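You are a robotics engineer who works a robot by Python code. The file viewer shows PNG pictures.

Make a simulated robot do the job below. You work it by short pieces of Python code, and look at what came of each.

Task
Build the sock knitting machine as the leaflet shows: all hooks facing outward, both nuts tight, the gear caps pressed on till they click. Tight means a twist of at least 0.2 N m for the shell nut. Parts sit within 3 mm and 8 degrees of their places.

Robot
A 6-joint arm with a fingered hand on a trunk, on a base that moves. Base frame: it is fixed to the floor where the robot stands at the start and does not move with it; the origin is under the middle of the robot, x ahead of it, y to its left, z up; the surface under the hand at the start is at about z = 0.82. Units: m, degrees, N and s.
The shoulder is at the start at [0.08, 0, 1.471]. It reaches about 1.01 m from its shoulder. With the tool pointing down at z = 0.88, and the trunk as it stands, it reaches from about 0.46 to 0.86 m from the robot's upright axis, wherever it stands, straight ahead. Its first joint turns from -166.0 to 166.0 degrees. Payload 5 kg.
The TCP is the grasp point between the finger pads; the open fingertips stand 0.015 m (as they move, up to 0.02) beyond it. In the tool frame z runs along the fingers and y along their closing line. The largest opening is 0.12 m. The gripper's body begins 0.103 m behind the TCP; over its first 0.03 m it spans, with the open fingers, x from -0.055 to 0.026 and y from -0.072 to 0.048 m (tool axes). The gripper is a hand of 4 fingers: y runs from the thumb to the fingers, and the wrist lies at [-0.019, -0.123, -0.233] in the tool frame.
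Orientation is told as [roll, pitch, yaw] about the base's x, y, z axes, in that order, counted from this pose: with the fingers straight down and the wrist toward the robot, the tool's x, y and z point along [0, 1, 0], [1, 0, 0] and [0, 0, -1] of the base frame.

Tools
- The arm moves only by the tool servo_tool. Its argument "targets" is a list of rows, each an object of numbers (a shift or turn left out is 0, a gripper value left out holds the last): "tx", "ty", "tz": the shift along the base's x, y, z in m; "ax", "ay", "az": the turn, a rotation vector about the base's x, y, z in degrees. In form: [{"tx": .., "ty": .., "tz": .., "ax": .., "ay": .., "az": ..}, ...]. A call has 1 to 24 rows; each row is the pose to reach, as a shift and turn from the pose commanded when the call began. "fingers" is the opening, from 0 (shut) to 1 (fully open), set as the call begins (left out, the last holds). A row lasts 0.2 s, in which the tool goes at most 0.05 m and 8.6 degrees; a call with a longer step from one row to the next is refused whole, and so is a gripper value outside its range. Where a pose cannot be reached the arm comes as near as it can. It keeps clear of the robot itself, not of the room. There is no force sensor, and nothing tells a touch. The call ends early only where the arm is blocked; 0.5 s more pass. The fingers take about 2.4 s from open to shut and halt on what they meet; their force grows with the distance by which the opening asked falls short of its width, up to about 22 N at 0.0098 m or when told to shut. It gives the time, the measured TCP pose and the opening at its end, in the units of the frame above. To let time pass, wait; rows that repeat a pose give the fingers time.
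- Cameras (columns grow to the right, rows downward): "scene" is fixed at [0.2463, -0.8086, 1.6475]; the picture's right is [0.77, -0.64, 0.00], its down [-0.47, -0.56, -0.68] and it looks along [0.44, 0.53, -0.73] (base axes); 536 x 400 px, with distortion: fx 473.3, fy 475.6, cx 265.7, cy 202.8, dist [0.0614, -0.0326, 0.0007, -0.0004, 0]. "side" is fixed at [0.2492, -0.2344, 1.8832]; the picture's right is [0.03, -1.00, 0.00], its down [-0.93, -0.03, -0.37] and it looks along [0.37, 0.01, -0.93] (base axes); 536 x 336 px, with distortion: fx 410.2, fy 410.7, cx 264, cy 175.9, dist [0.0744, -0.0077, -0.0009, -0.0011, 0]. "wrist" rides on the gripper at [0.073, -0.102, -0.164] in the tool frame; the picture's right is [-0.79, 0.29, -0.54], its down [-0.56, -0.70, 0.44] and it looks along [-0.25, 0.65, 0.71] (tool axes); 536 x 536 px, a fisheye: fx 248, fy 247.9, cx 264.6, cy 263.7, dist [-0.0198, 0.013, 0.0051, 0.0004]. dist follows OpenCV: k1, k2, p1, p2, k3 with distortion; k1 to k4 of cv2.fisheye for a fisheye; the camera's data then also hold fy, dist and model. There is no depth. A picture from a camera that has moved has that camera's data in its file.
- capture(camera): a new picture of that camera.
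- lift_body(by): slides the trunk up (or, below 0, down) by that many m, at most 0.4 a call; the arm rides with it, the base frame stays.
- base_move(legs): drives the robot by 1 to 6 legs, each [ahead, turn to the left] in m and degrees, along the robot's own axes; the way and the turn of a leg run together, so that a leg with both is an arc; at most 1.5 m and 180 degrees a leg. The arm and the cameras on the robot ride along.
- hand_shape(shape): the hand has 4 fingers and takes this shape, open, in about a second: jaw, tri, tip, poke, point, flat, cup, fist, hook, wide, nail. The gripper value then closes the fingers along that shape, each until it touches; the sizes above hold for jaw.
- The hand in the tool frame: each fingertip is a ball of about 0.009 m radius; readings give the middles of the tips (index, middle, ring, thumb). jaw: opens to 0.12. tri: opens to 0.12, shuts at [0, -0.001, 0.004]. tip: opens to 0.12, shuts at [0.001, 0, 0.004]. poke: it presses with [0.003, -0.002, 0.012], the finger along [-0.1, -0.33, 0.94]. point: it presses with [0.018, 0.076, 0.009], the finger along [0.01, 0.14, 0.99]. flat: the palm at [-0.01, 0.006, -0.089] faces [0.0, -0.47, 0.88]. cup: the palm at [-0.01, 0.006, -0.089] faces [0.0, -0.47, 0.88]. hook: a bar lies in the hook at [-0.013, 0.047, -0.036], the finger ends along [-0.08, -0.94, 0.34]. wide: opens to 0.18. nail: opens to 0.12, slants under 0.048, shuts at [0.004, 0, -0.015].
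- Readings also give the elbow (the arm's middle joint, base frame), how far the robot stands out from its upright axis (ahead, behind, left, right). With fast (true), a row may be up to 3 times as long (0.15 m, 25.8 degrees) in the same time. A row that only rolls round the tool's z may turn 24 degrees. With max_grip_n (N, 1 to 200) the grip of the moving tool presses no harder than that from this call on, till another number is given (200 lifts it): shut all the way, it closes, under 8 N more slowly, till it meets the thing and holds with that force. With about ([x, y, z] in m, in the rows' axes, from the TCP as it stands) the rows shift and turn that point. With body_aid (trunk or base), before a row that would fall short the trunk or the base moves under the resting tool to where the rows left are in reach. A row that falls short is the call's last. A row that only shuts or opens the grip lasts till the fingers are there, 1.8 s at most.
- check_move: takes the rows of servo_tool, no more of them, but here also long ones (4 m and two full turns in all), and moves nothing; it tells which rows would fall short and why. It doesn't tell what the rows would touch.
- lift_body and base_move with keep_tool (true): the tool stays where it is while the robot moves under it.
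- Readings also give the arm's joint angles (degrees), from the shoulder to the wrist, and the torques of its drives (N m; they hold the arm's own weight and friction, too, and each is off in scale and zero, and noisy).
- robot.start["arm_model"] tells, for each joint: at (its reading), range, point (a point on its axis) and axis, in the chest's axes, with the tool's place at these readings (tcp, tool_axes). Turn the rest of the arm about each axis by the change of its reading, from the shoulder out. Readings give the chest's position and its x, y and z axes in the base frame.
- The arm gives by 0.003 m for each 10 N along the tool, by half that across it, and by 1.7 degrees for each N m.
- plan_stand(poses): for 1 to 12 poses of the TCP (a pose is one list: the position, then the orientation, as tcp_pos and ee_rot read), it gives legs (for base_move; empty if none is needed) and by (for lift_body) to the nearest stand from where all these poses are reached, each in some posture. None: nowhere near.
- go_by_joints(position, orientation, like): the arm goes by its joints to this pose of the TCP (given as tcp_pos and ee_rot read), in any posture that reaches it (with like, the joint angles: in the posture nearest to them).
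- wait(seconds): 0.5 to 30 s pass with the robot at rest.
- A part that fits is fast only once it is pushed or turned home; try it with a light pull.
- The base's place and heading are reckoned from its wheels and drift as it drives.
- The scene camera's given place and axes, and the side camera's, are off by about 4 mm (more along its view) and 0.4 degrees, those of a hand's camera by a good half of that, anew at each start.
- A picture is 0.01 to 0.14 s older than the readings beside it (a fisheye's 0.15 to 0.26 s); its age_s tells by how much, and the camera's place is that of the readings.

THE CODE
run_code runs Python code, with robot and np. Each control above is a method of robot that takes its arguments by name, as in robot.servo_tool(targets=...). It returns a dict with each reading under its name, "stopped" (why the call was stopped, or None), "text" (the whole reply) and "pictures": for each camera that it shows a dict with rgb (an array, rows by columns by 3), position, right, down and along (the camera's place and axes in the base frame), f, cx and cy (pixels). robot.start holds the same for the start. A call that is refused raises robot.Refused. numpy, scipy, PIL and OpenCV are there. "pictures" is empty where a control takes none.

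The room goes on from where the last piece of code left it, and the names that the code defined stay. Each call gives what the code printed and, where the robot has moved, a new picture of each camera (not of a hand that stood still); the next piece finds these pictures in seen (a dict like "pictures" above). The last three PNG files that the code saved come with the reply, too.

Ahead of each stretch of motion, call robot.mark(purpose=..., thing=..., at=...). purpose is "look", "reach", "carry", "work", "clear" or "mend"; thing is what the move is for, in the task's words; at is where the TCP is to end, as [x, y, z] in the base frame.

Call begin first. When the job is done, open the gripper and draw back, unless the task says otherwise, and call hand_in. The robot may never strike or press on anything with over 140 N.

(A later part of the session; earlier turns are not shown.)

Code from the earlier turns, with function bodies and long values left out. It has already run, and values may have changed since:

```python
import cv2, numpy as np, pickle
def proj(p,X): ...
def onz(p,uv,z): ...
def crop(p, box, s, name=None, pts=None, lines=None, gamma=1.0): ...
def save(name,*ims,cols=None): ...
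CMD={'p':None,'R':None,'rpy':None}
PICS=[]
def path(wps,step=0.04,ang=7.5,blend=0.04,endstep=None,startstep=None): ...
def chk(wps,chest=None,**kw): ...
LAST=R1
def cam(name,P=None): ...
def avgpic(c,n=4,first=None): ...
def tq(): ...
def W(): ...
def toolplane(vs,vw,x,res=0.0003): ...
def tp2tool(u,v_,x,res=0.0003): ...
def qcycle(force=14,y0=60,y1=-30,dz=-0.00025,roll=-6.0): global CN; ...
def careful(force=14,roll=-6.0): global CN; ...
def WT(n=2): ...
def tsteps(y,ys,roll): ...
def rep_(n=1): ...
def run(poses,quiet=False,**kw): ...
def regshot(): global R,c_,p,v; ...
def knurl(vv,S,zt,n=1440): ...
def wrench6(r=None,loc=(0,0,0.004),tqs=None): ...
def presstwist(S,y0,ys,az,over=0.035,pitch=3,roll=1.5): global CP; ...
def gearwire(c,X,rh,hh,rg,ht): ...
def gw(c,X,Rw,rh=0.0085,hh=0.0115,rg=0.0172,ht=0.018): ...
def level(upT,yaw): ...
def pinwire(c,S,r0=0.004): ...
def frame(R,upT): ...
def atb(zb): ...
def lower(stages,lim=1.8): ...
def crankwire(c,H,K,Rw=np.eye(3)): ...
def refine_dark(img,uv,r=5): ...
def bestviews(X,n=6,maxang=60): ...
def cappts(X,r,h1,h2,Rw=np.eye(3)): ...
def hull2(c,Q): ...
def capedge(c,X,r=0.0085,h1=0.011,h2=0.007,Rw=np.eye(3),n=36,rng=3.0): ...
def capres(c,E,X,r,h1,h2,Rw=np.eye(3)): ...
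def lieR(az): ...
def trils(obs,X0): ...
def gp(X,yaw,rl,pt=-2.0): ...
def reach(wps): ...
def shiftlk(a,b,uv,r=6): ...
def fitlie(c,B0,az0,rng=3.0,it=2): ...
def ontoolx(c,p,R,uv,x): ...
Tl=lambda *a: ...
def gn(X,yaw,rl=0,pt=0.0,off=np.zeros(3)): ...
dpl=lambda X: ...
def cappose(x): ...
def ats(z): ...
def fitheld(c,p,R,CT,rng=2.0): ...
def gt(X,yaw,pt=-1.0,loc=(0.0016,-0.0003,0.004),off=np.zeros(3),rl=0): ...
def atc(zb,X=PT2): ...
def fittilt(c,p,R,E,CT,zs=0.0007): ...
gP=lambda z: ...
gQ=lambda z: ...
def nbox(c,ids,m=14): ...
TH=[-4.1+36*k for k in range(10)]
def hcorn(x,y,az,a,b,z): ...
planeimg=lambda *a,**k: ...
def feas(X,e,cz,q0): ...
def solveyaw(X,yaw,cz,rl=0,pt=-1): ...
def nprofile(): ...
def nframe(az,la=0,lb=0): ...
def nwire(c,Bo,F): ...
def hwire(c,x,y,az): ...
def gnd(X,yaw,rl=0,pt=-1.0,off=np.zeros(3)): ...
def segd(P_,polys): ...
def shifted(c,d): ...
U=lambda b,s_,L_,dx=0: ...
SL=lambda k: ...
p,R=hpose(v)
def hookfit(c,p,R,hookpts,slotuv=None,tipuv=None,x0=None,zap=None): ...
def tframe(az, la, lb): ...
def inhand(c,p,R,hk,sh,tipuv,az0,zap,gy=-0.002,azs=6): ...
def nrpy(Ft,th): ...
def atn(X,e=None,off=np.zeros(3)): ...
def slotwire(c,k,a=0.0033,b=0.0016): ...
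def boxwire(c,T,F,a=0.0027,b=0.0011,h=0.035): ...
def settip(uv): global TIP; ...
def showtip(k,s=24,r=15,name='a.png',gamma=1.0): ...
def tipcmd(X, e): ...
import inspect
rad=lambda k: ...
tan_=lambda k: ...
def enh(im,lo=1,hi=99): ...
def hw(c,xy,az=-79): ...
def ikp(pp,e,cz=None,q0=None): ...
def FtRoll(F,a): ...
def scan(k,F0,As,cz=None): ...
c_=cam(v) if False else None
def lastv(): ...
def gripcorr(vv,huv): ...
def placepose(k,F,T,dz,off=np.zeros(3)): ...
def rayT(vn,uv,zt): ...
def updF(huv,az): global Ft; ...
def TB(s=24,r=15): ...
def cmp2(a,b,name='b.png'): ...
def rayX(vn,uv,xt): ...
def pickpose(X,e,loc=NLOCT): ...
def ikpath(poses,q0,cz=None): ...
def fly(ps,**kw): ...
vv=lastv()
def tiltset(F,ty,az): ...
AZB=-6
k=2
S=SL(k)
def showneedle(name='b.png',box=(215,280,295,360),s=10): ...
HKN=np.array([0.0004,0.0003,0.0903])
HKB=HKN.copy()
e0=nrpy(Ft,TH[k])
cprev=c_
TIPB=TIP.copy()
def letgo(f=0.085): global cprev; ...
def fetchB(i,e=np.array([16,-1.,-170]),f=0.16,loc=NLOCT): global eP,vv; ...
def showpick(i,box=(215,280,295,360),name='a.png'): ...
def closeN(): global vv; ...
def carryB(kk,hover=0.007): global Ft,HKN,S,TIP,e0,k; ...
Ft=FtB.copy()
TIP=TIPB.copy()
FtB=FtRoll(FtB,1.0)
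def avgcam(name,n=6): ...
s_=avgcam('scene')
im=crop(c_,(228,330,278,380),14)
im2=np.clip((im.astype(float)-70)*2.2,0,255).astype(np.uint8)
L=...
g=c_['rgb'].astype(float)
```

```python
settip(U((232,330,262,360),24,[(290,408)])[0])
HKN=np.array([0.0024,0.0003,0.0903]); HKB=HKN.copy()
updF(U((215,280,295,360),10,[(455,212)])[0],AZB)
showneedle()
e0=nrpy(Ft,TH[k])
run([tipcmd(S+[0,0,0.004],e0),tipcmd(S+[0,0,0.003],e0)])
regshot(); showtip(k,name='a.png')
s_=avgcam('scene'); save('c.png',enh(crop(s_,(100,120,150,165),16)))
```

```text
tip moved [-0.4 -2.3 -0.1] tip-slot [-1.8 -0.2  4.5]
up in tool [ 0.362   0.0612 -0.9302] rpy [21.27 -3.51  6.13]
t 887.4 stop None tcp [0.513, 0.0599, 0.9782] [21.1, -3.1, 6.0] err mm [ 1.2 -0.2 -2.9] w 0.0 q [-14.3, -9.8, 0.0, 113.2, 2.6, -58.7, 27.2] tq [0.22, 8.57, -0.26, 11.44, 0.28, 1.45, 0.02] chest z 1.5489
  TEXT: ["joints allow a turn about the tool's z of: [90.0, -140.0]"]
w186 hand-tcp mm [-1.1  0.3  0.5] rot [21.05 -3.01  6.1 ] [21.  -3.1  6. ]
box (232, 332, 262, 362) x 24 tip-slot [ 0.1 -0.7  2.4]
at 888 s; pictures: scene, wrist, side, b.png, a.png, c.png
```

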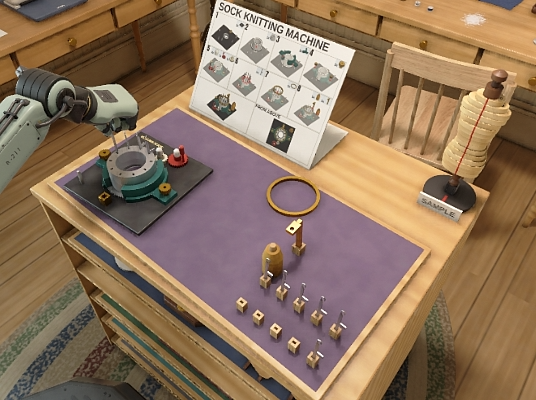

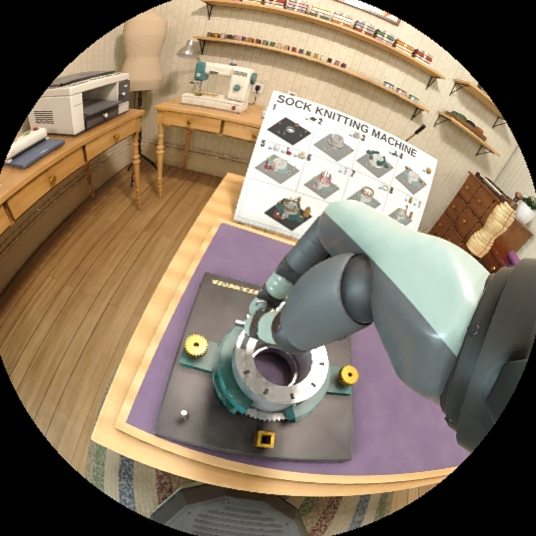

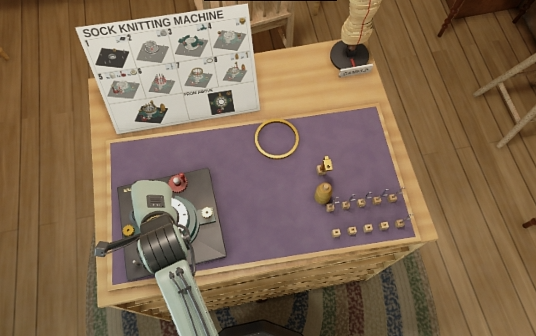

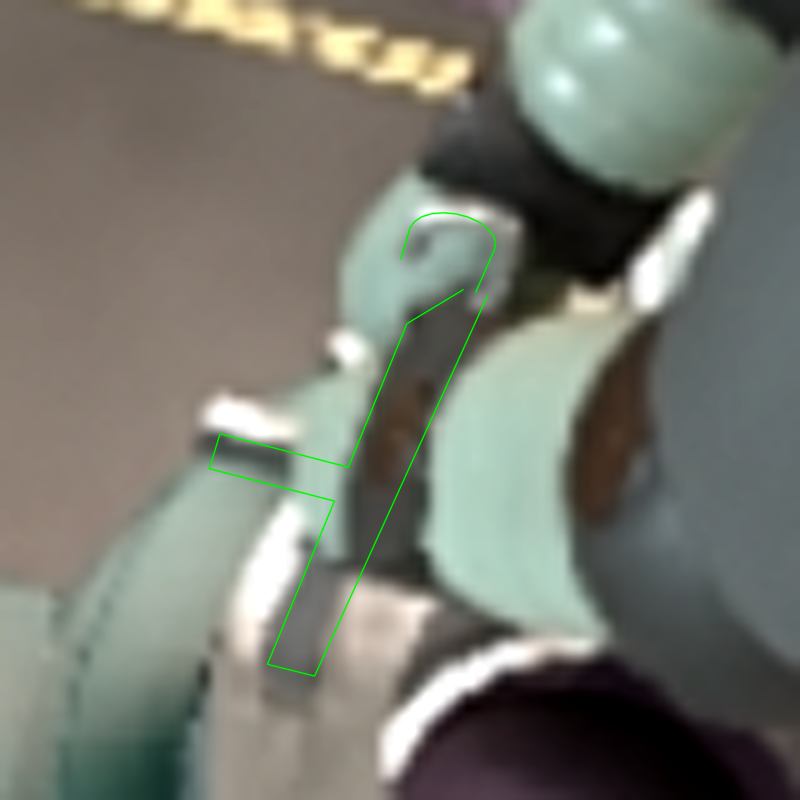

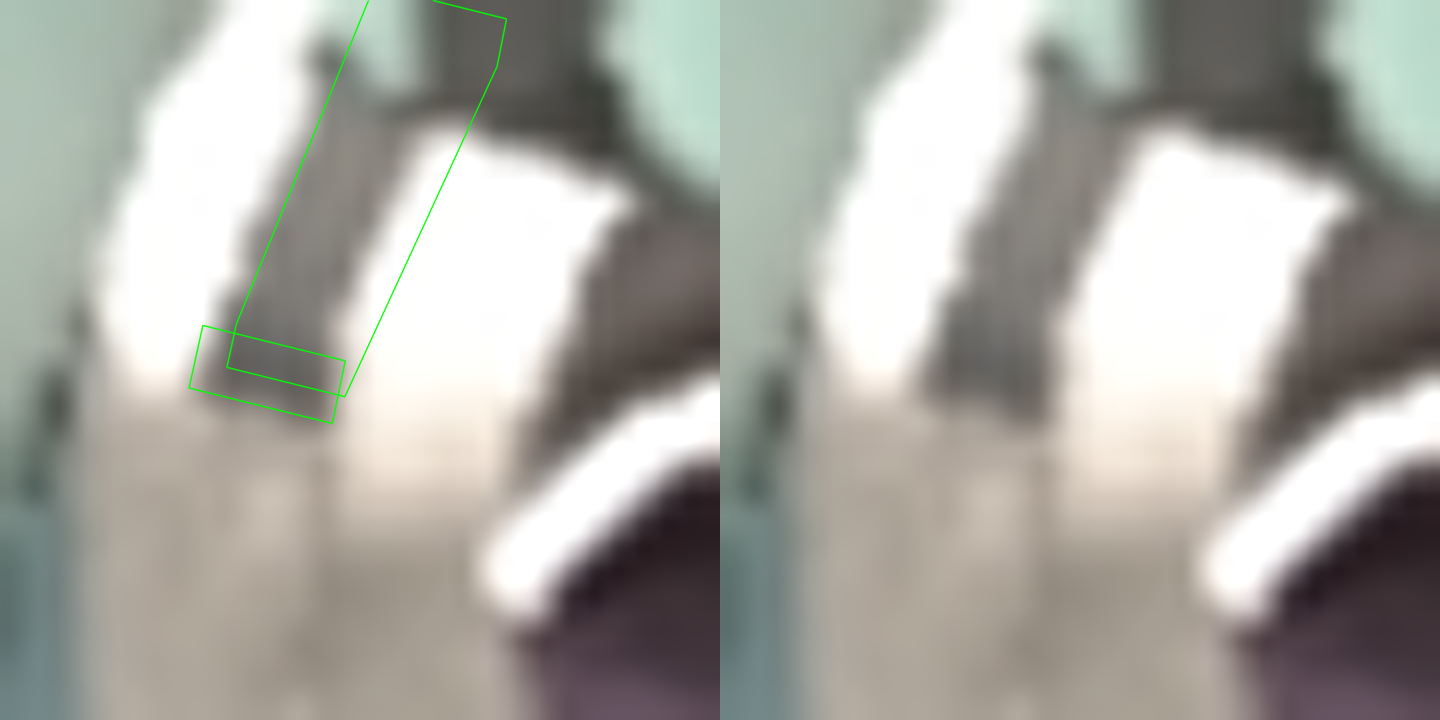

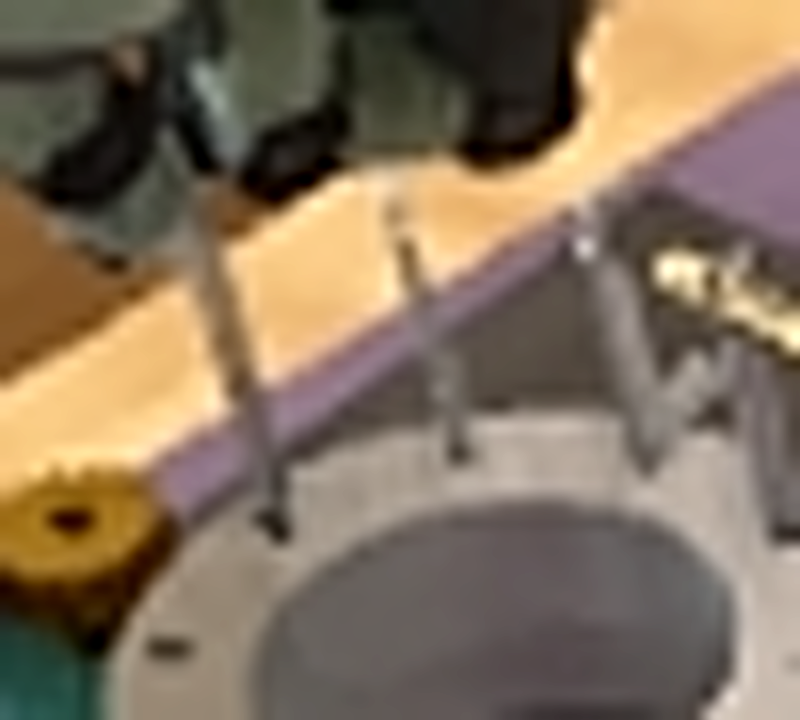

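```python
print(len(PICS), type(PICS[-1]), PICS[-1].keys() if isinstance(PICS[-1],dict) else None)
for j in range(-4,0): print({a:(type(b).__name__) for a,b in PICS[j].items()})
```

```text
187 <class 'dict'> dict_keys(['position', 'right', 'down', 'along', 'f', 'cx', 'cy', 'fy', 'dist', 'model', 'age_s', 'rgb', 'tcp', 'rpy', 'cmd', 'tips', 'id'])
{'position': 'ndarray', 'right': 'ndarray', 'down': 'ndarray', 'along': 'ndarray', 'f': 'float', 'cx': 'float', 'cy': 'float', 'fy': 'float', 'dist': 'ndarray', 'model': 'str', 'age_s': 'float', 'rgb': 'ndarray', 'tcp': 'ndarray', 'rpy': 'ndarray', 'cmd': 'tuple', 'tips': 'ndarray', 'id': 'int'}
{'position': 'ndarray', 'right': 'ndarray', 'down': 'ndarray', 'along': 'ndarray', 'f': 'float', 'cx': 'float', 'cy': 'float', 'fy': 'float', 'dist': 'ndarray', 'model': 'str', 'age_s': 'float', 'rgb': 'ndarray', 'tcp': 'ndarray', 'rpy': 'ndarray', 'cmd': 'tuple', 'tips': 'ndarray', 'id': 'int'}
{'position': 'ndarray', 'right': 'ndarray', 'down': 'ndarray', 'along': 'ndarray', 'f': 'float', 'cx': 'float', 'cy': 'float', 'fy': 'float', 'dist': 'ndarray', 'model': 'str', 'age_s': 'float', 'rgb': 'ndarray', 'tcp': 'ndarray', 'rpy': 'ndarray', 'cmd': 'tuple', 'tips': 'ndarray', 'id': 'int'}
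{'position': 'ndarray', 'right': 'ndarray', 'down': 'ndarray', 'along': 'ndarray', 'f': 'float', 'cx': 'float', 'cy': 'float', 'fy': 'float', 'dist': 'ndarray', 'model': 'str', 'age_s': 'float', 'rgb': 'ndarray', 'tcp': 'ndarray', 'rpy': 'ndarray', 'cmd': 'tuple', 'tips': 'ndarray', 'id': 'int'}
at 888 s; pictures: none, as the robot has not moved
```

```python
g=c_['rgb'].astype(float)
print(np.arange(238,250))
for r in range(340,353): print(r,np.round(g[r,238:250].mean(1)).astype(int))
u=np.round(proj(c_,SL(4))).astype(int).ravel(); print(np.round(g[u[1]-3:u[1]+4,u[0]-4:u[0]+5].mean(2)).astype(int))
print(proj(c_,S),proj(c_,p+R@TIP), proj(c_,S+[0,0,0.001])-proj(c_,S), proj(c_,S+0.001*tan_(k))-proj(c_,S), proj(c_,S+0.001*rad(k))-proj(c_,S))
```

```text
[238 239 240 241 242 243 244 245 246 247 248 249]
340 [255 255 254 255 236 163 133 135 133 135 203 255]
341 [255 255 255 255 180 132 131 134 130 152 242 255]
342 [255 255 255 245 155 126 130 130 134 197 255 255]
343 [255 255 255 237 153 126 126 124 140 240 255 255]
344 [255 255 255 166 122 121 124 130 172 252 254 255]
345 [254 255 243 131 109 116 118 141 212 253 254 255]
346 [254 255 199 113 102 107 108 131 207 249 254 254]
347 [248 231 155 101  98  99  98 120 195 242 252 253]
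348 [214 198 149 118 119 112 100 124 208 243 249 249]
349 [181 185 180 154 156 145 124 138 205 235 242 240]
350 [174 176 171 162 166 166 165 172 210 230 233 229]
351 [174 173 167 166 171 176 171 160 196 221 228 225]
352 [164 165 169 167 183 191 179 162 191 203 206 203]
[[168 167 156 152 148 142 139 156 162]
 [174 167 147 129 114  97  98 136 163]
 [164 134 108  87  77  76  83 109 155]
 [156 108  77  73  76  81  88 103 146]
 [165 147  95  83  88 102 130 154 165]
 [168 165 119 108 118 135 160 178 170]
 [167 170 148 137 137 139 149 175 166]]
[242.6437 347.1049] [243.6042 346.5208] [ 0.1496 -0.3397] [-0.1736  0.816 ] [-0.9018 -0.2244]
at 888 s; pictures: none, as the robot has not moved
```

```python
def insert(d=np.zeros(3),depth=None):
    global cprev
    cprev=c_
    h0=(p+R@TIP-S)[2]; D=depth if depth else h0+0.0085
    P=CMD['p'].copy()+d
    run([(P-[0,0,h],e0) for h in (min(h0,D*0.3),D*0.6,D)])
    regshot(); print('tip-slot',((p+R@TIP-S)*1000).round(1)); cmp2(cprev,c_)
insert(0.0003*tan_(k)-0.0002*rad(k))
```

```text
t 888.9 stop None tcp [0.5115, 0.0598, 0.9681] [21.3, -3.2, 6.0] err mm [-0.1  0.  -2. ] w 0.0 q [-14.2, -10.0, 0.0, 111.6, 2.7, -57.0, 27.1] tq [-0.3, 8.59, -0.47, 10.22, 0.18, 1.2, 0.03] chest z 1.5489
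  TEXT: ["joints allow a turn about the tool's z of: [90.0, -140.0]"]
w187 hand-tcp mm [ 0.7 -0.5  0.8] rot [21.06 -3.06  5.93] [21.3 -3.2  6. ]
tip-slot [-0.4 -0.8 -6.9]
at 889 s; pictures: scene, wrist, side, b.png
```

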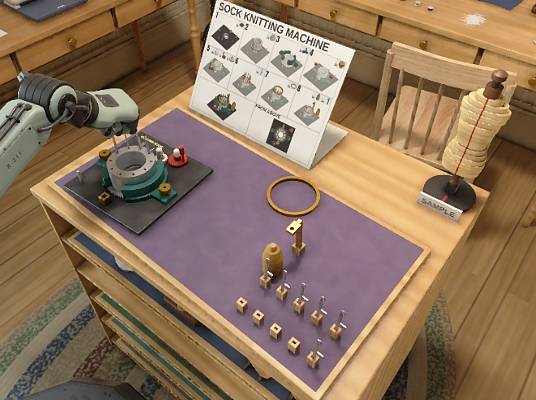

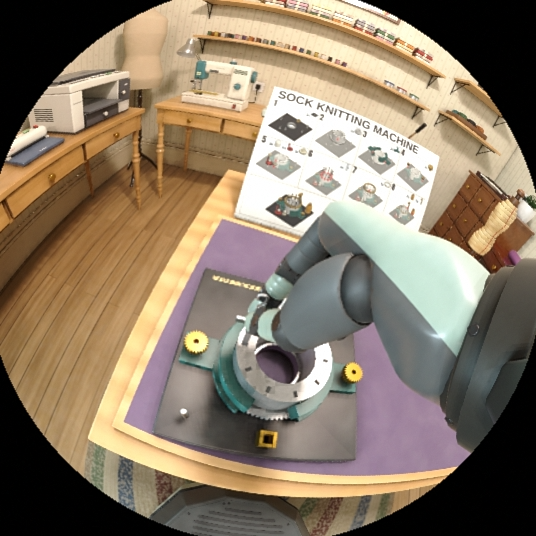

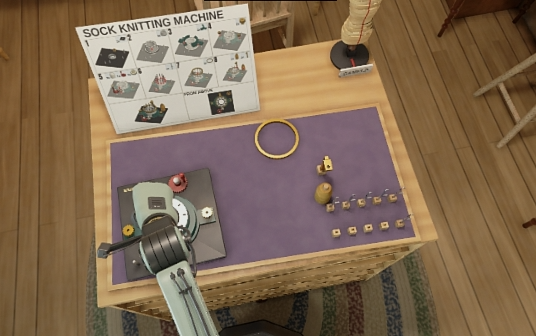

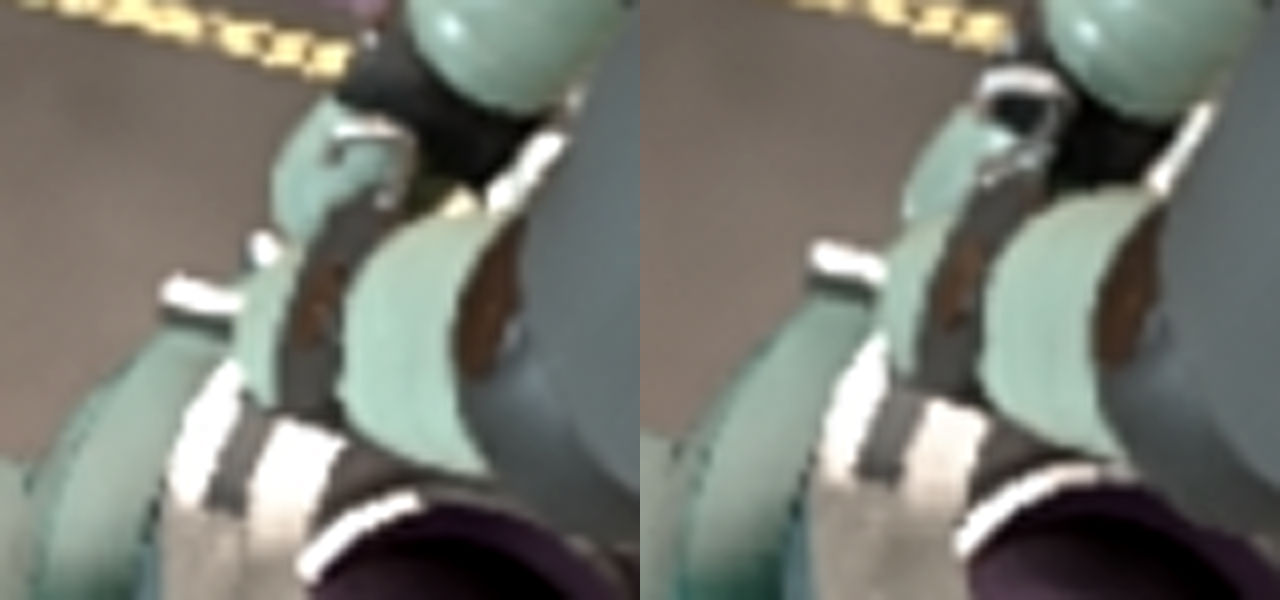

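```python
def showslot(name='a.png',r=12,s=28):
    u=np.round(proj(c_,S)).astype(int).ravel(); b=(u[0]-r,u[1]-r,u[0]+r,u[1]+r); print('box',b,s)
    w_=slotwire(c_,k); save(name,crop(c_,b,s,lines=w_ if isinstance(w_,list) else [w_]),crop(c_,b,s))
showslot()
g=c_['rgb'].astype(float)
print(np.arange(238,252))
for r in range(337,350): print(r,np.round(g[r,238:252].mean(1)).astype(int))
print(proj(c_,S), LAST['fingertips'], W())
s_=avgcam('scene'); save('c.png',enh(crop(s_,(100,120,150,165),16)))
```

```text
box (np.int64(232), np.int64(331), np.int64(256), np.int64(355)) 28
[238 239 240 241 242 243 244 245 246 247 248 249 250 251]
337 [229 255 255 255 255 213 147 121 125 125 121 138 189 251]
338 [232 255 255 255 255 188 128 120 123 122 122 163 218 249]
339 [230 255 255 255 248 164 120 120 122 118 131 188 241 248]
340 [235 254 254 255 197 133 113 117 116 117 153 208 245 245]
341 [238 252 252 252 153 106 106 112 111 122 186 230 243 241]
342 [226 250 250 239 136  95 100 103 105 130 196 233 238 239]
343 [219 245 236 174 105  85  90  93  89 106 182 232 238 237]
344 [203 228 223 174 114  90  90  91  87 120 185 228 235 234]
345 [175 187 192 184 145 130 129 120 104 146 194 220 221 216]
346 [151 154 162 166 150 148 150 144 133 160 193 211 210 203]
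347 [144 147 150 151 148 150 152 151 153 160 180 198 200 196]
348 [148 153 149 149 150 154 158 155 153 156 167 179 180 178]
349 [150 154 148 148 148 157 164 160 152 152 157 163 165 163]
[244.1574 343.4575] [[0.003, 0.0061, 0.0042], [-0.0112, -0.004, -0.0653], [-0.033, -0.0073, -0.074], [0.0005, -0.007, 0.0034]] [ 0.27 -2.82  1.16  0.19]
at 889 s; pictures: a.png, c.png
```

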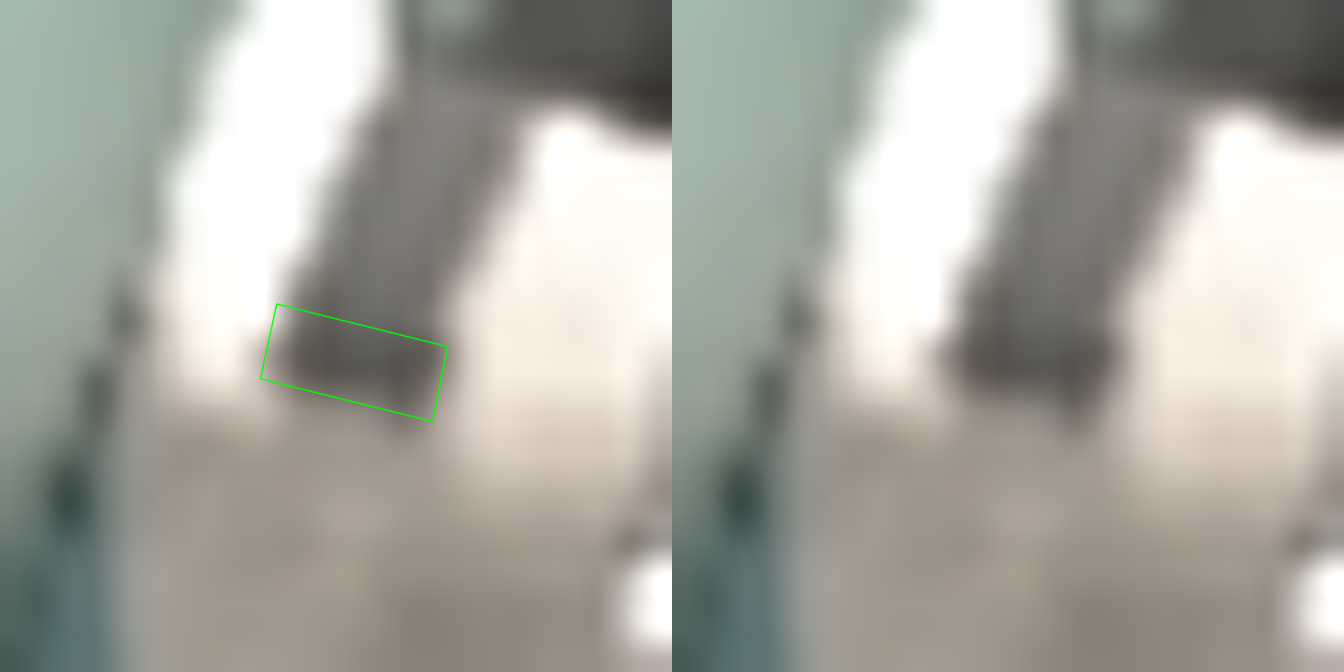

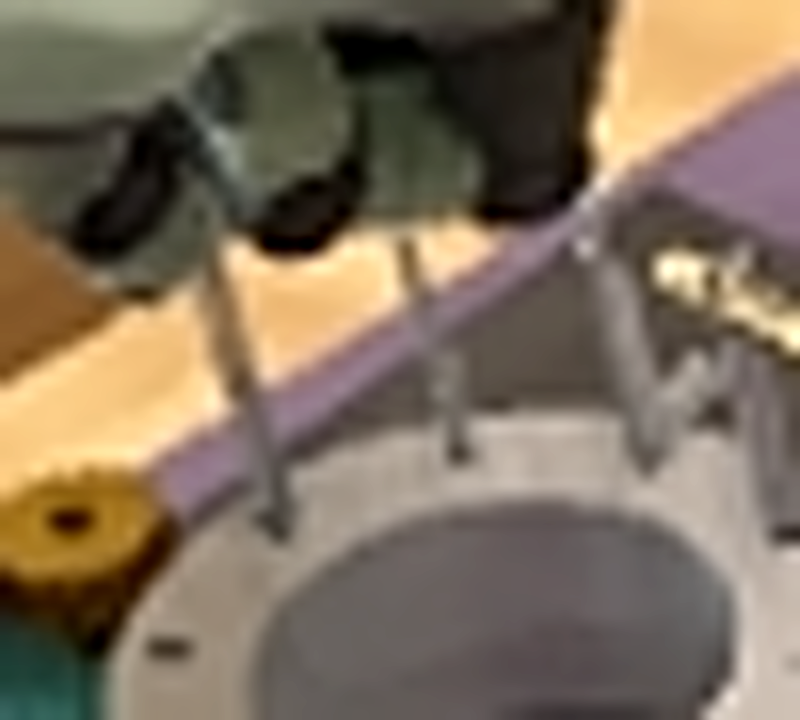

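```python
robot.mark(purpose='mend',thing='needle',at=CMD['p'].round(3).tolist())
cprev=c_
P=CMD['p'].copy()
run([(P+[0,0,0.003],e0),(P+[0,0,0.0035]+0.0015*tan_(k),e0)])
regshot(); showslot(); cmp2(cprev,c_)
def grid(r=6):
    g=c_['rgb'].astype(float); us=proj(c_,S); u=np.round(us).astype(int).ravel(); print('slot px',us.round(2)); print('   ',np.arange(u[0]-r,u[0]+r+1))
    for y in range(u[1]-r-1,u[1]+4): print(y,np.round(g[y,u[0]-r:u[0]+r+1].mean(1)).astype(int))
grid(); print(LAST['fingertips'], W())
s_=avgcam('scene'); save('c.png',enh(crop(s_,(100,120,150,165),16)))
```

```text
t 890.3 stop None tcp [0.5095, 0.0599, 0.971] [21.1, -3.1, 6.0] err mm [-0.6  0.5 -2.6] w 0.0 q [-14.4, -10.2, 0.0, 112.3, 2.5, -57.5, 27.3] tq [0.06, 8.65, -0.24, 12.11, 0.16, 1.52, 0.04] chest z 1.5489
  TEXT: ["joints allow a turn about the tool's z of: [90.0, -140.0]"]
w188 hand-tcp mm [ 0.   0.4 -0.4] rot [21.05 -3.03  6.13] [21.2 -3.1  6. ]
box (np.int64(232), np.int64(331), np.int64(256), np.int64(355)) 28
slot px [244.14 343.17]
    [238 239 240 241 242 243 244 245 246 247 248 249 250]
336 [216 255 255 255 255 255 238 162 125 129 127 126 177]
337 [246 255 255 255 255 255 199 134 124 127 124 128 186]
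338 [249 255 255 255 255 229 158 126 128 128 126 163 225]
339 [247 255 255 255 255 195 131 125 129 126 128 196 254]
340 [254 255 255 255 255 180 127 127 129 123 137 209 255]
341 [255 255 255 255 230 159 126 127 125 124 169 233 255]
342 [255 255 255 255 172 127 124 126 123 134 210 254 254]
343 [255 254 253 188 127 114 120 122 123 156 226 254 254]
344 [249 252 252 224 150 122 121 121 126 166 226 253 253]
345 [226 237 239 229 194 165 154 156 156 184 227 249 250]
346 [196 197 200 190 172 159 164 177 172 185 221 243 244]
[[0.003, 0.0061, 0.0042], [-0.0112, -0.004, -0.0653], [-0.033, -0.0073, -0.074], [0.0005, -0.007, 0.0034]] [ 0.69 -2.35  2.2   0.18]
at 891 s; pictures: scene, wrist, side, a.png, b.png, c.png
```

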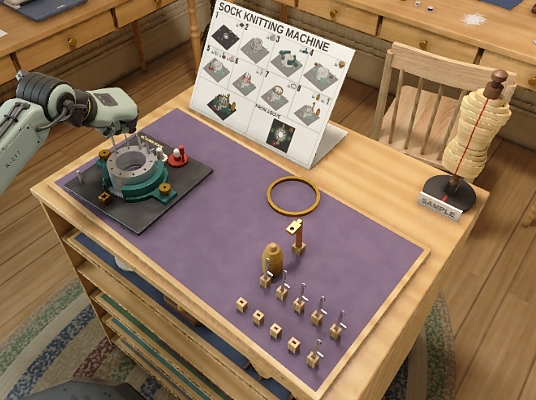

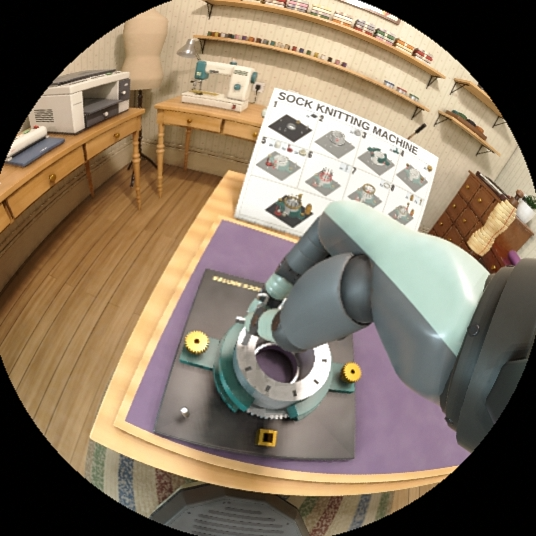

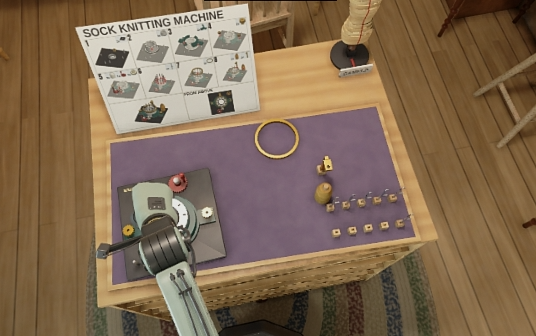

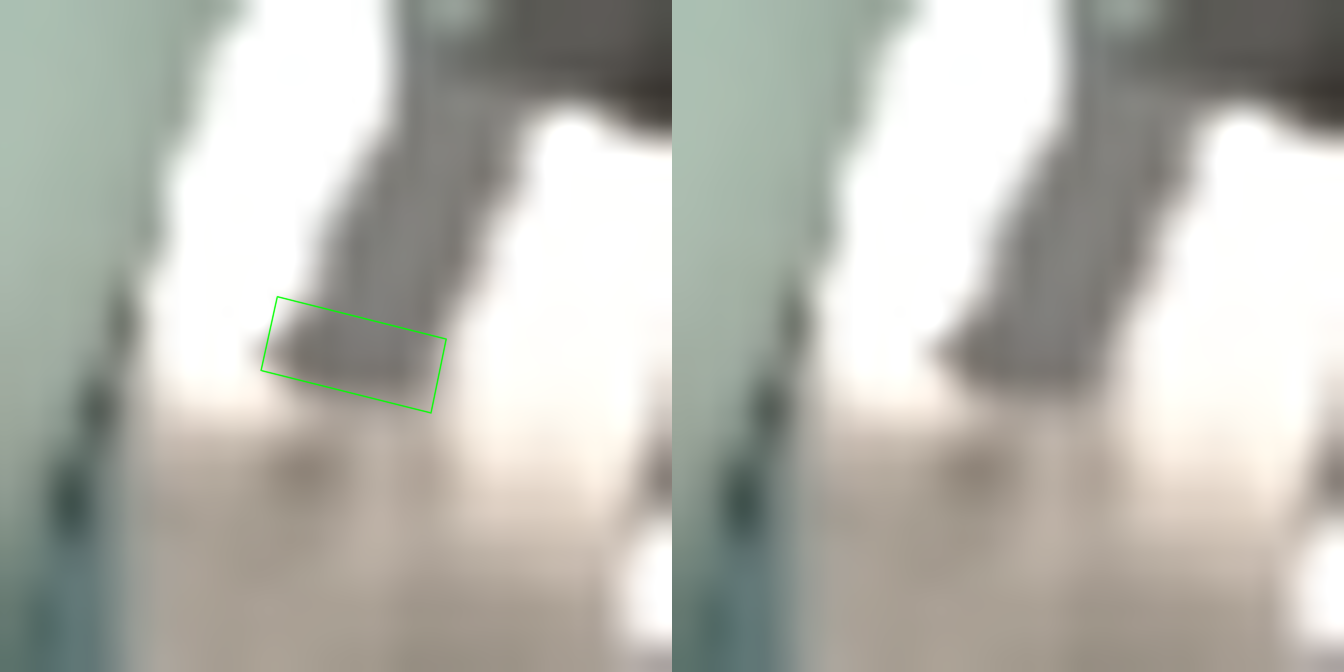

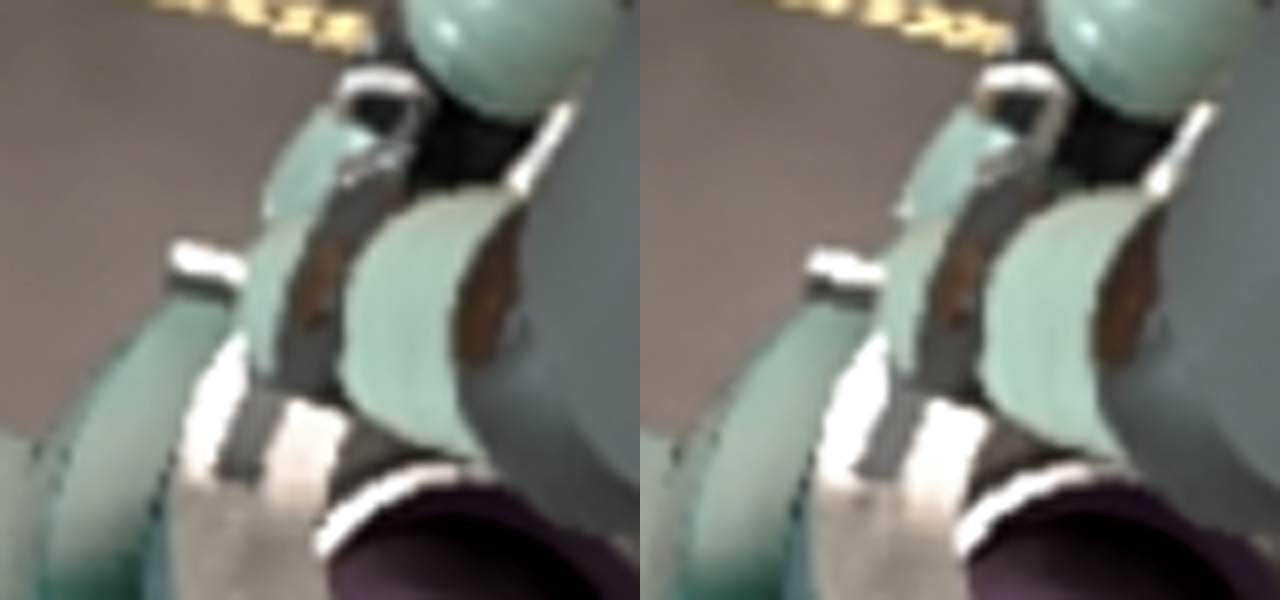

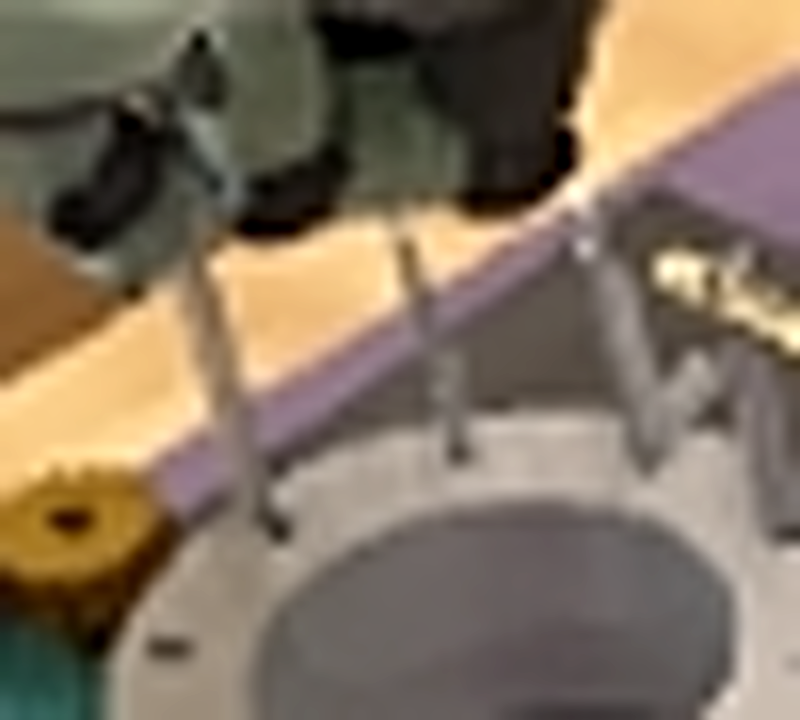

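```python
P=CMD['p'].copy()
run([(P+[0,0,-0.001]-0.0014*tan_(k)+0.0003*rad(k),e0)])
regshot(); showslot(); grid(); print(p)
s_=avgcam('scene'); save('c.png',enh(crop(s_,(100,120,150,165),16)))
```

```text
t 891.1 stop None tcp [0.5118, 0.0607, 0.9708] [21.2, -3.1, 6.0] err mm [ 0.4  0.6 -1.8] w 0.0 q [-14.3, -10.0, 0.0, 112.1, 2.6, -57.5, 27.2] tq [0.87, 9.47, -0.5, 11.5, 0.27, 1.33, 0.0] chest z 1.5489
  TEXT: ["joints allow a turn about the tool's z of: [90.0, -140.0]"]
w189 hand-tcp mm [-1.  -0.4  1.2] rot [21.09 -3.08  6.02] [21.2 -3.1  6. ]
box (np.int64(232), np.int64(332), np.int64(256), np.int64(356)) 28
slot px [243.68 344.24]
    [238 239 240 241 242 243 244 245 246 247 248 249 250]
337 [242 255 255 255 255 255 196 132 125 129 123 126 183]
338 [254 255 255 255 255 227 156 126 127 127 126 159 219]
339 [254 255 255 255 255 198 132 124 128 125 128 189 251]
340 [255 255 255 255 255 182 126 124 127 123 136 203 253]
341 [255 254 255 255 224 155 123 124 125 122 163 223 252]
342 [254 254 255 237 157 123 120 122 119 128 199 247 252]
343 [252 254 253 172 122 114 119 119 117 146 216 251 252]
344 [244 251 232 125  96 104 114 113 110 161 217 246 250]
345 [230 236 228 171 119 105 107 100 103 166 214 238 244]
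346 [199 200 199 175 154 140 129 121 120 163 206 230 233]
347 [177 176 173 152 154 156 152 147 142 158 192 214 218]
[0.5123 0.0598 0.971 ]
at 892 s; pictures: scene, wrist, side, a.png, c.png
```

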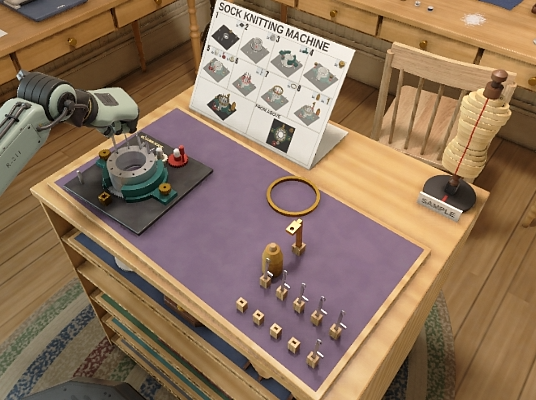

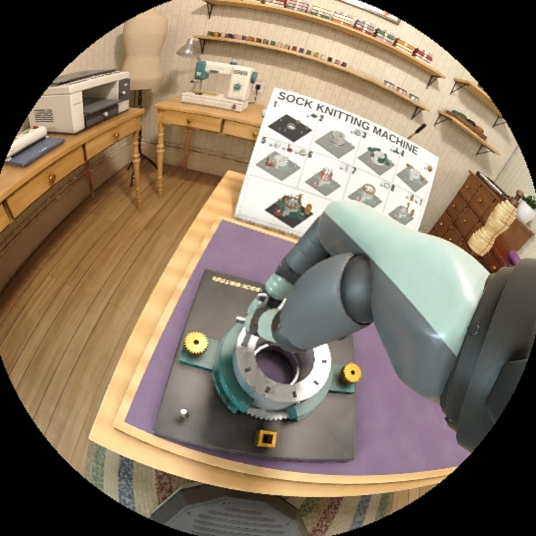

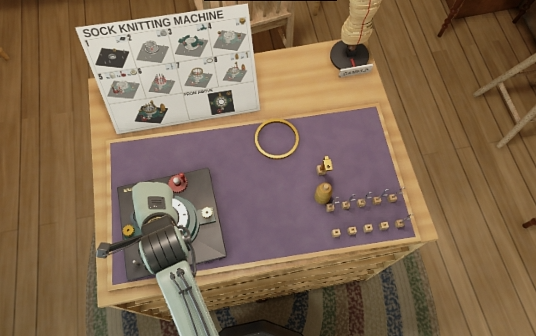

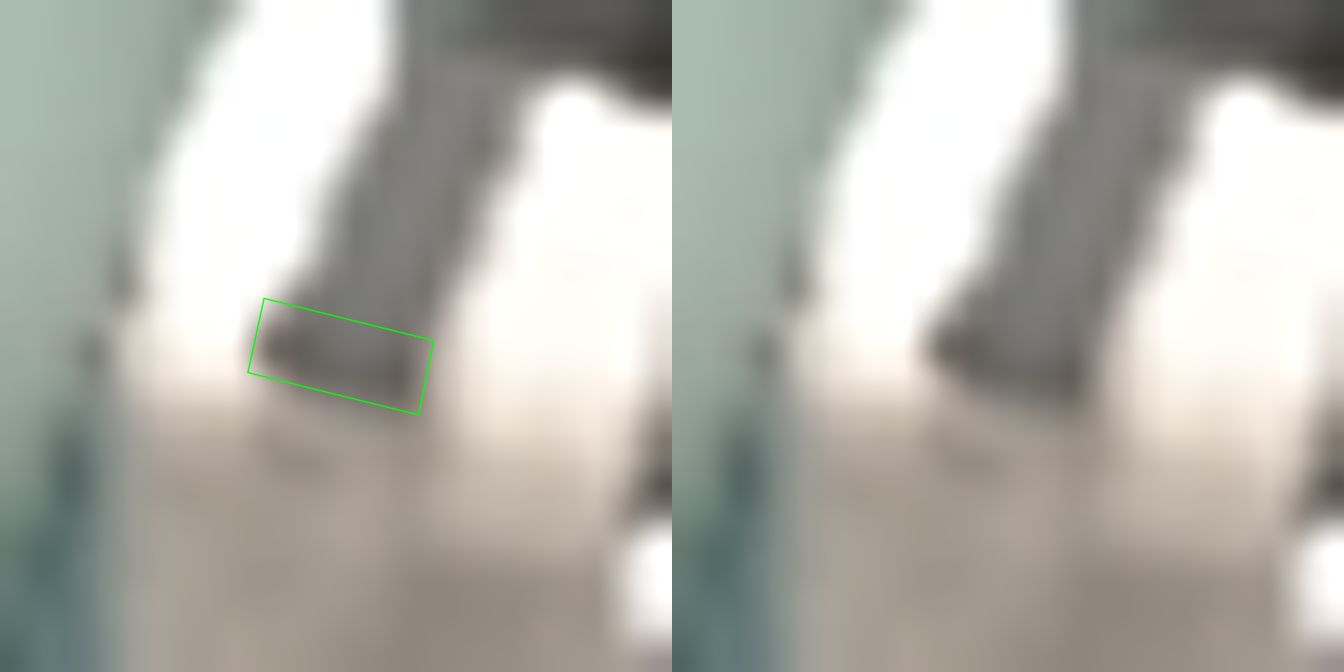

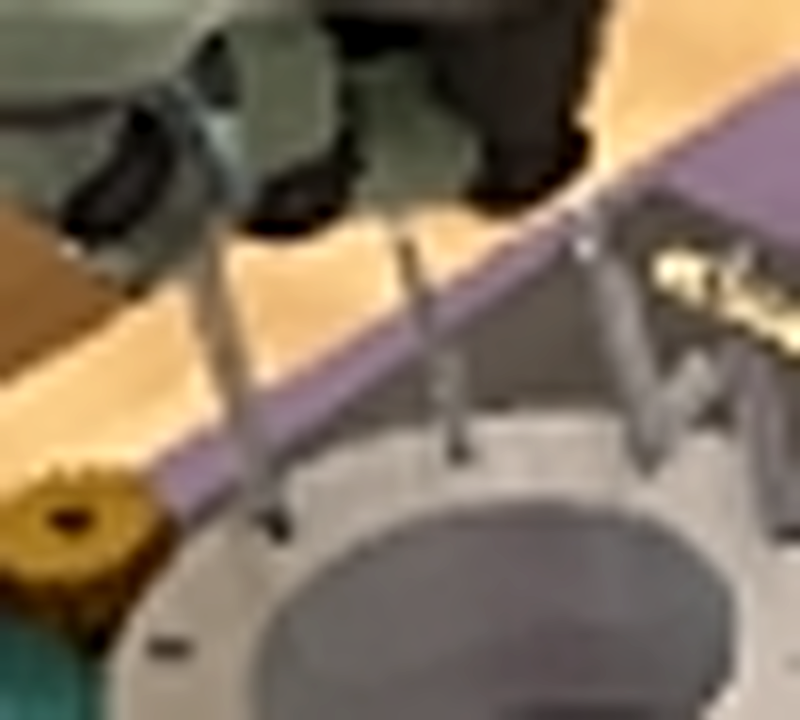

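```python
robot.mark(purpose='carry',thing='needle',at=(CMD['p']-[0,0,0.008]).round(3).tolist())
cprev=c_
P=CMD['p'].copy()
run([(P+[0,0,-0.002],e0),(P+[0,0,-0.005],e0)])
regshot(); cmp2(cprev,c_); showslot(); print(p)
```

```text
t 892.3 stop None tcp [0.5112, 0.0599, 0.9676] [21.1, -3.3, 6.1] err mm [-0.2 -0.2 -0. ] w 0.0 q [-14.2, -10.1, 0.0, 111.5, 2.8, -56.6, 27.0] tq [0.53, 7.29, -0.36, 9.33, 0.14, 0.93, -0.13] chest z 1.549
  TEXT: ["joints allow a turn about the tool's z of: [90.0, -150.0]"]
w190 hand-tcp mm [ 0.4  0.2 -0.2] rot [21.21 -3.15  6.05] [21.1 -3.3  6.1]
box (np.int64(232), np.int64(331), np.int64(256), np.int64(355)) 28
[0.5123 0.0593 0.9672]
at 893 s; pictures: scene, wrist, side, b.png, a.png
```

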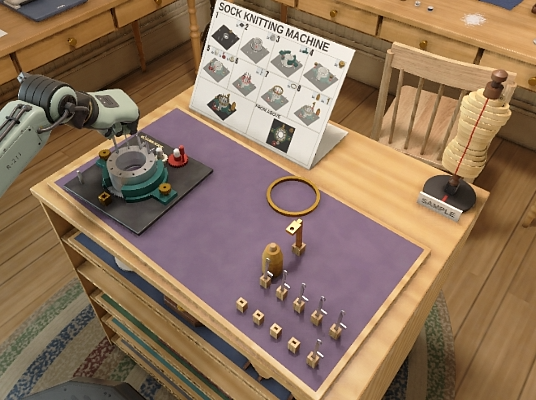

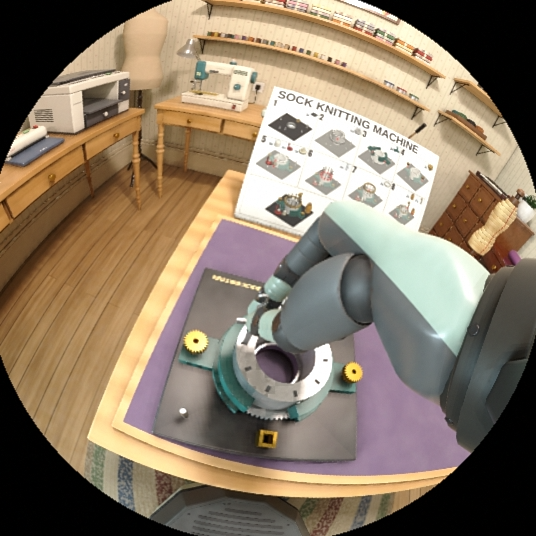

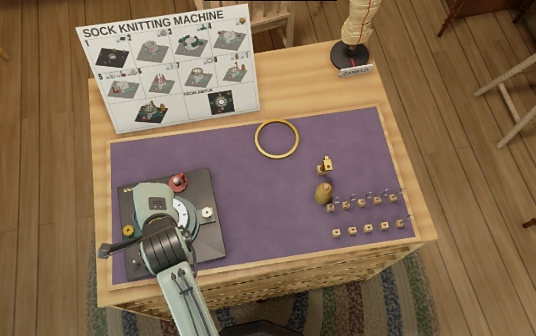

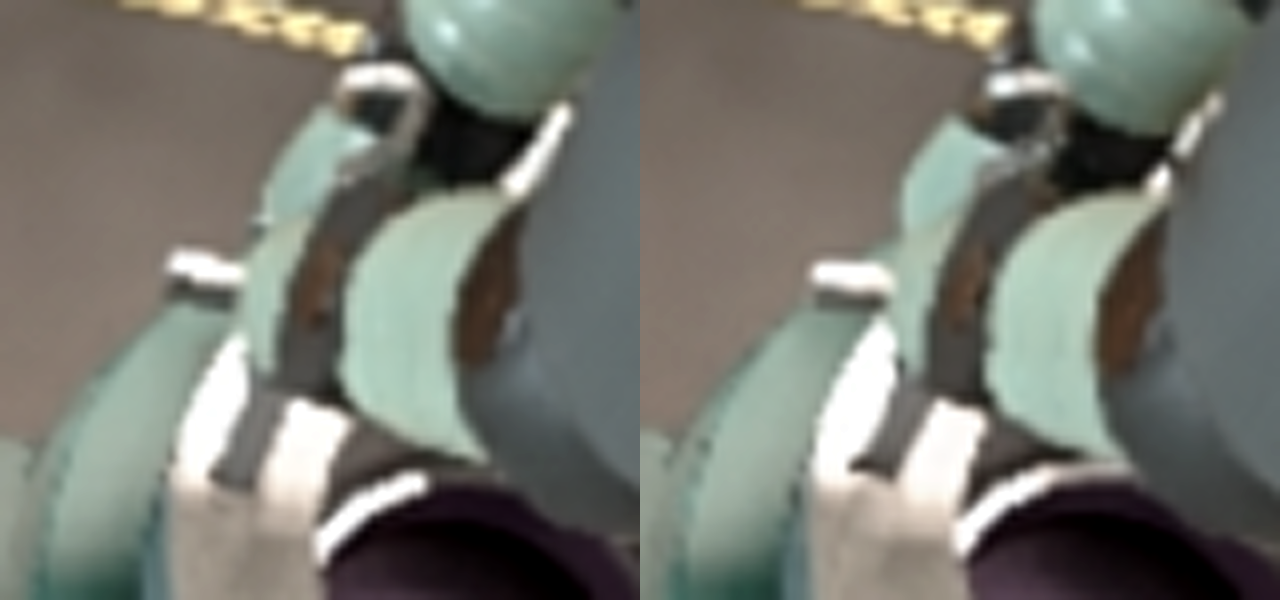

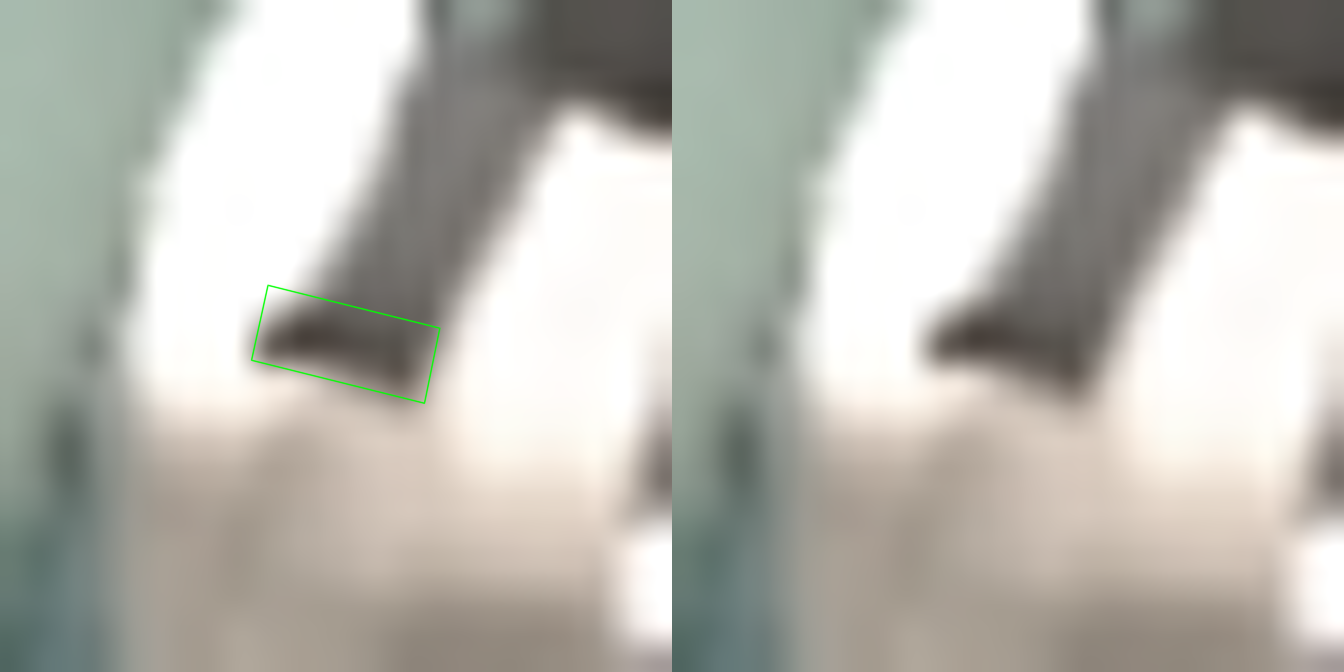

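```python
def buttaz(vn,x0,x1,y0,y1,zb):
    c=cam(vn); g=c['rgb'].astype(float).mean(2); P_=[]
    for x in range(x0,x1+1):
        col=g[y0:y1+1,x]; j=int(np.argmax(col)); 
        # lower edge of the white top face
        m=j+int(np.argmin(col[j:j+5])); lev=(col[j]+col[m])/2
        yy=np.interp(-lev,-col[j:m+1],np.arange(j,m+1))+y0; P_.append((x,yy))
    P_=np.array(P_); X=np.array([onz(c,u,zb) for u in P_]); d=np.polyfit(P_[:,0],P_[:,1],1)
    a=onz(c,np.array([x0,np.polyval(d,x0)]),zb)-onz(c,np.array([x1,np.polyval(d,x1)]),zb)
    return np.degrees(np.arctan2(a[1],a[0])).round(1),P_[:,1].round(1)
print('w181',TH[2],buttaz('w181',237,242,319,331,0.955))
print('w182',TH[2],buttaz('w182',237,242,319,331,0.944))
print('w186',TH[3],buttaz('w186',237,243,317,328,0.955))
print('w187',TH[3],buttaz('w187',238,243,314,324,0.952))
print('w189',TH[3],buttaz('w189',238,243,314,324,0.954))
print('w190',TH[3],buttaz('w190',238,244,314,325,0.952))
print(LAST['fingertips'],W())
save('a.png',*[crop(cam(n),(228,290,278,350),7) for n in ['w181','w182','w186','w187','w189','w190']],cols=3)
s_=avgcam('scene'); save('c.png',enh(crop(s_,(100,110,160,165),16)))
```

```text
w181 67.9 (np.float64(71.9), array([326.1, 326.2, 326.2, 326.3, 326.7, 327.3]))
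w182 67.9 (np.float64(71.7), array([326. , 326.1, 326.1, 326.2, 326.6, 327.2]))
w186 103.9 (np.float64(110.9), array([322.8, 323.2, 323.5, 323.6, 323.7, 323.8, 323.8]))
w187 103.9 (np.float64(108.4), array([318.7, 318.8, 318.8, 319. , 319.2, 319.7]))
w189 103.9 (np.float64(108.0), array([319. , 319.7, 319.8, 319.9, 320.1, 320.1]))
w190 103.9 (np.float64(113.1), array([320.2, 320.3, 320.6, 320.8, 320.9, 320.8, 320.9]))
[[0.0024, 0.0055, 0.0053], [-0.0112, -0.004, -0.0653], [-0.033, -0.0073, -0.074], [0.0001, -0.0071, 0.0032]] [ 1.95 -1.43 -3.09  0.15]
at 893 s; pictures: a.png, c.png
```

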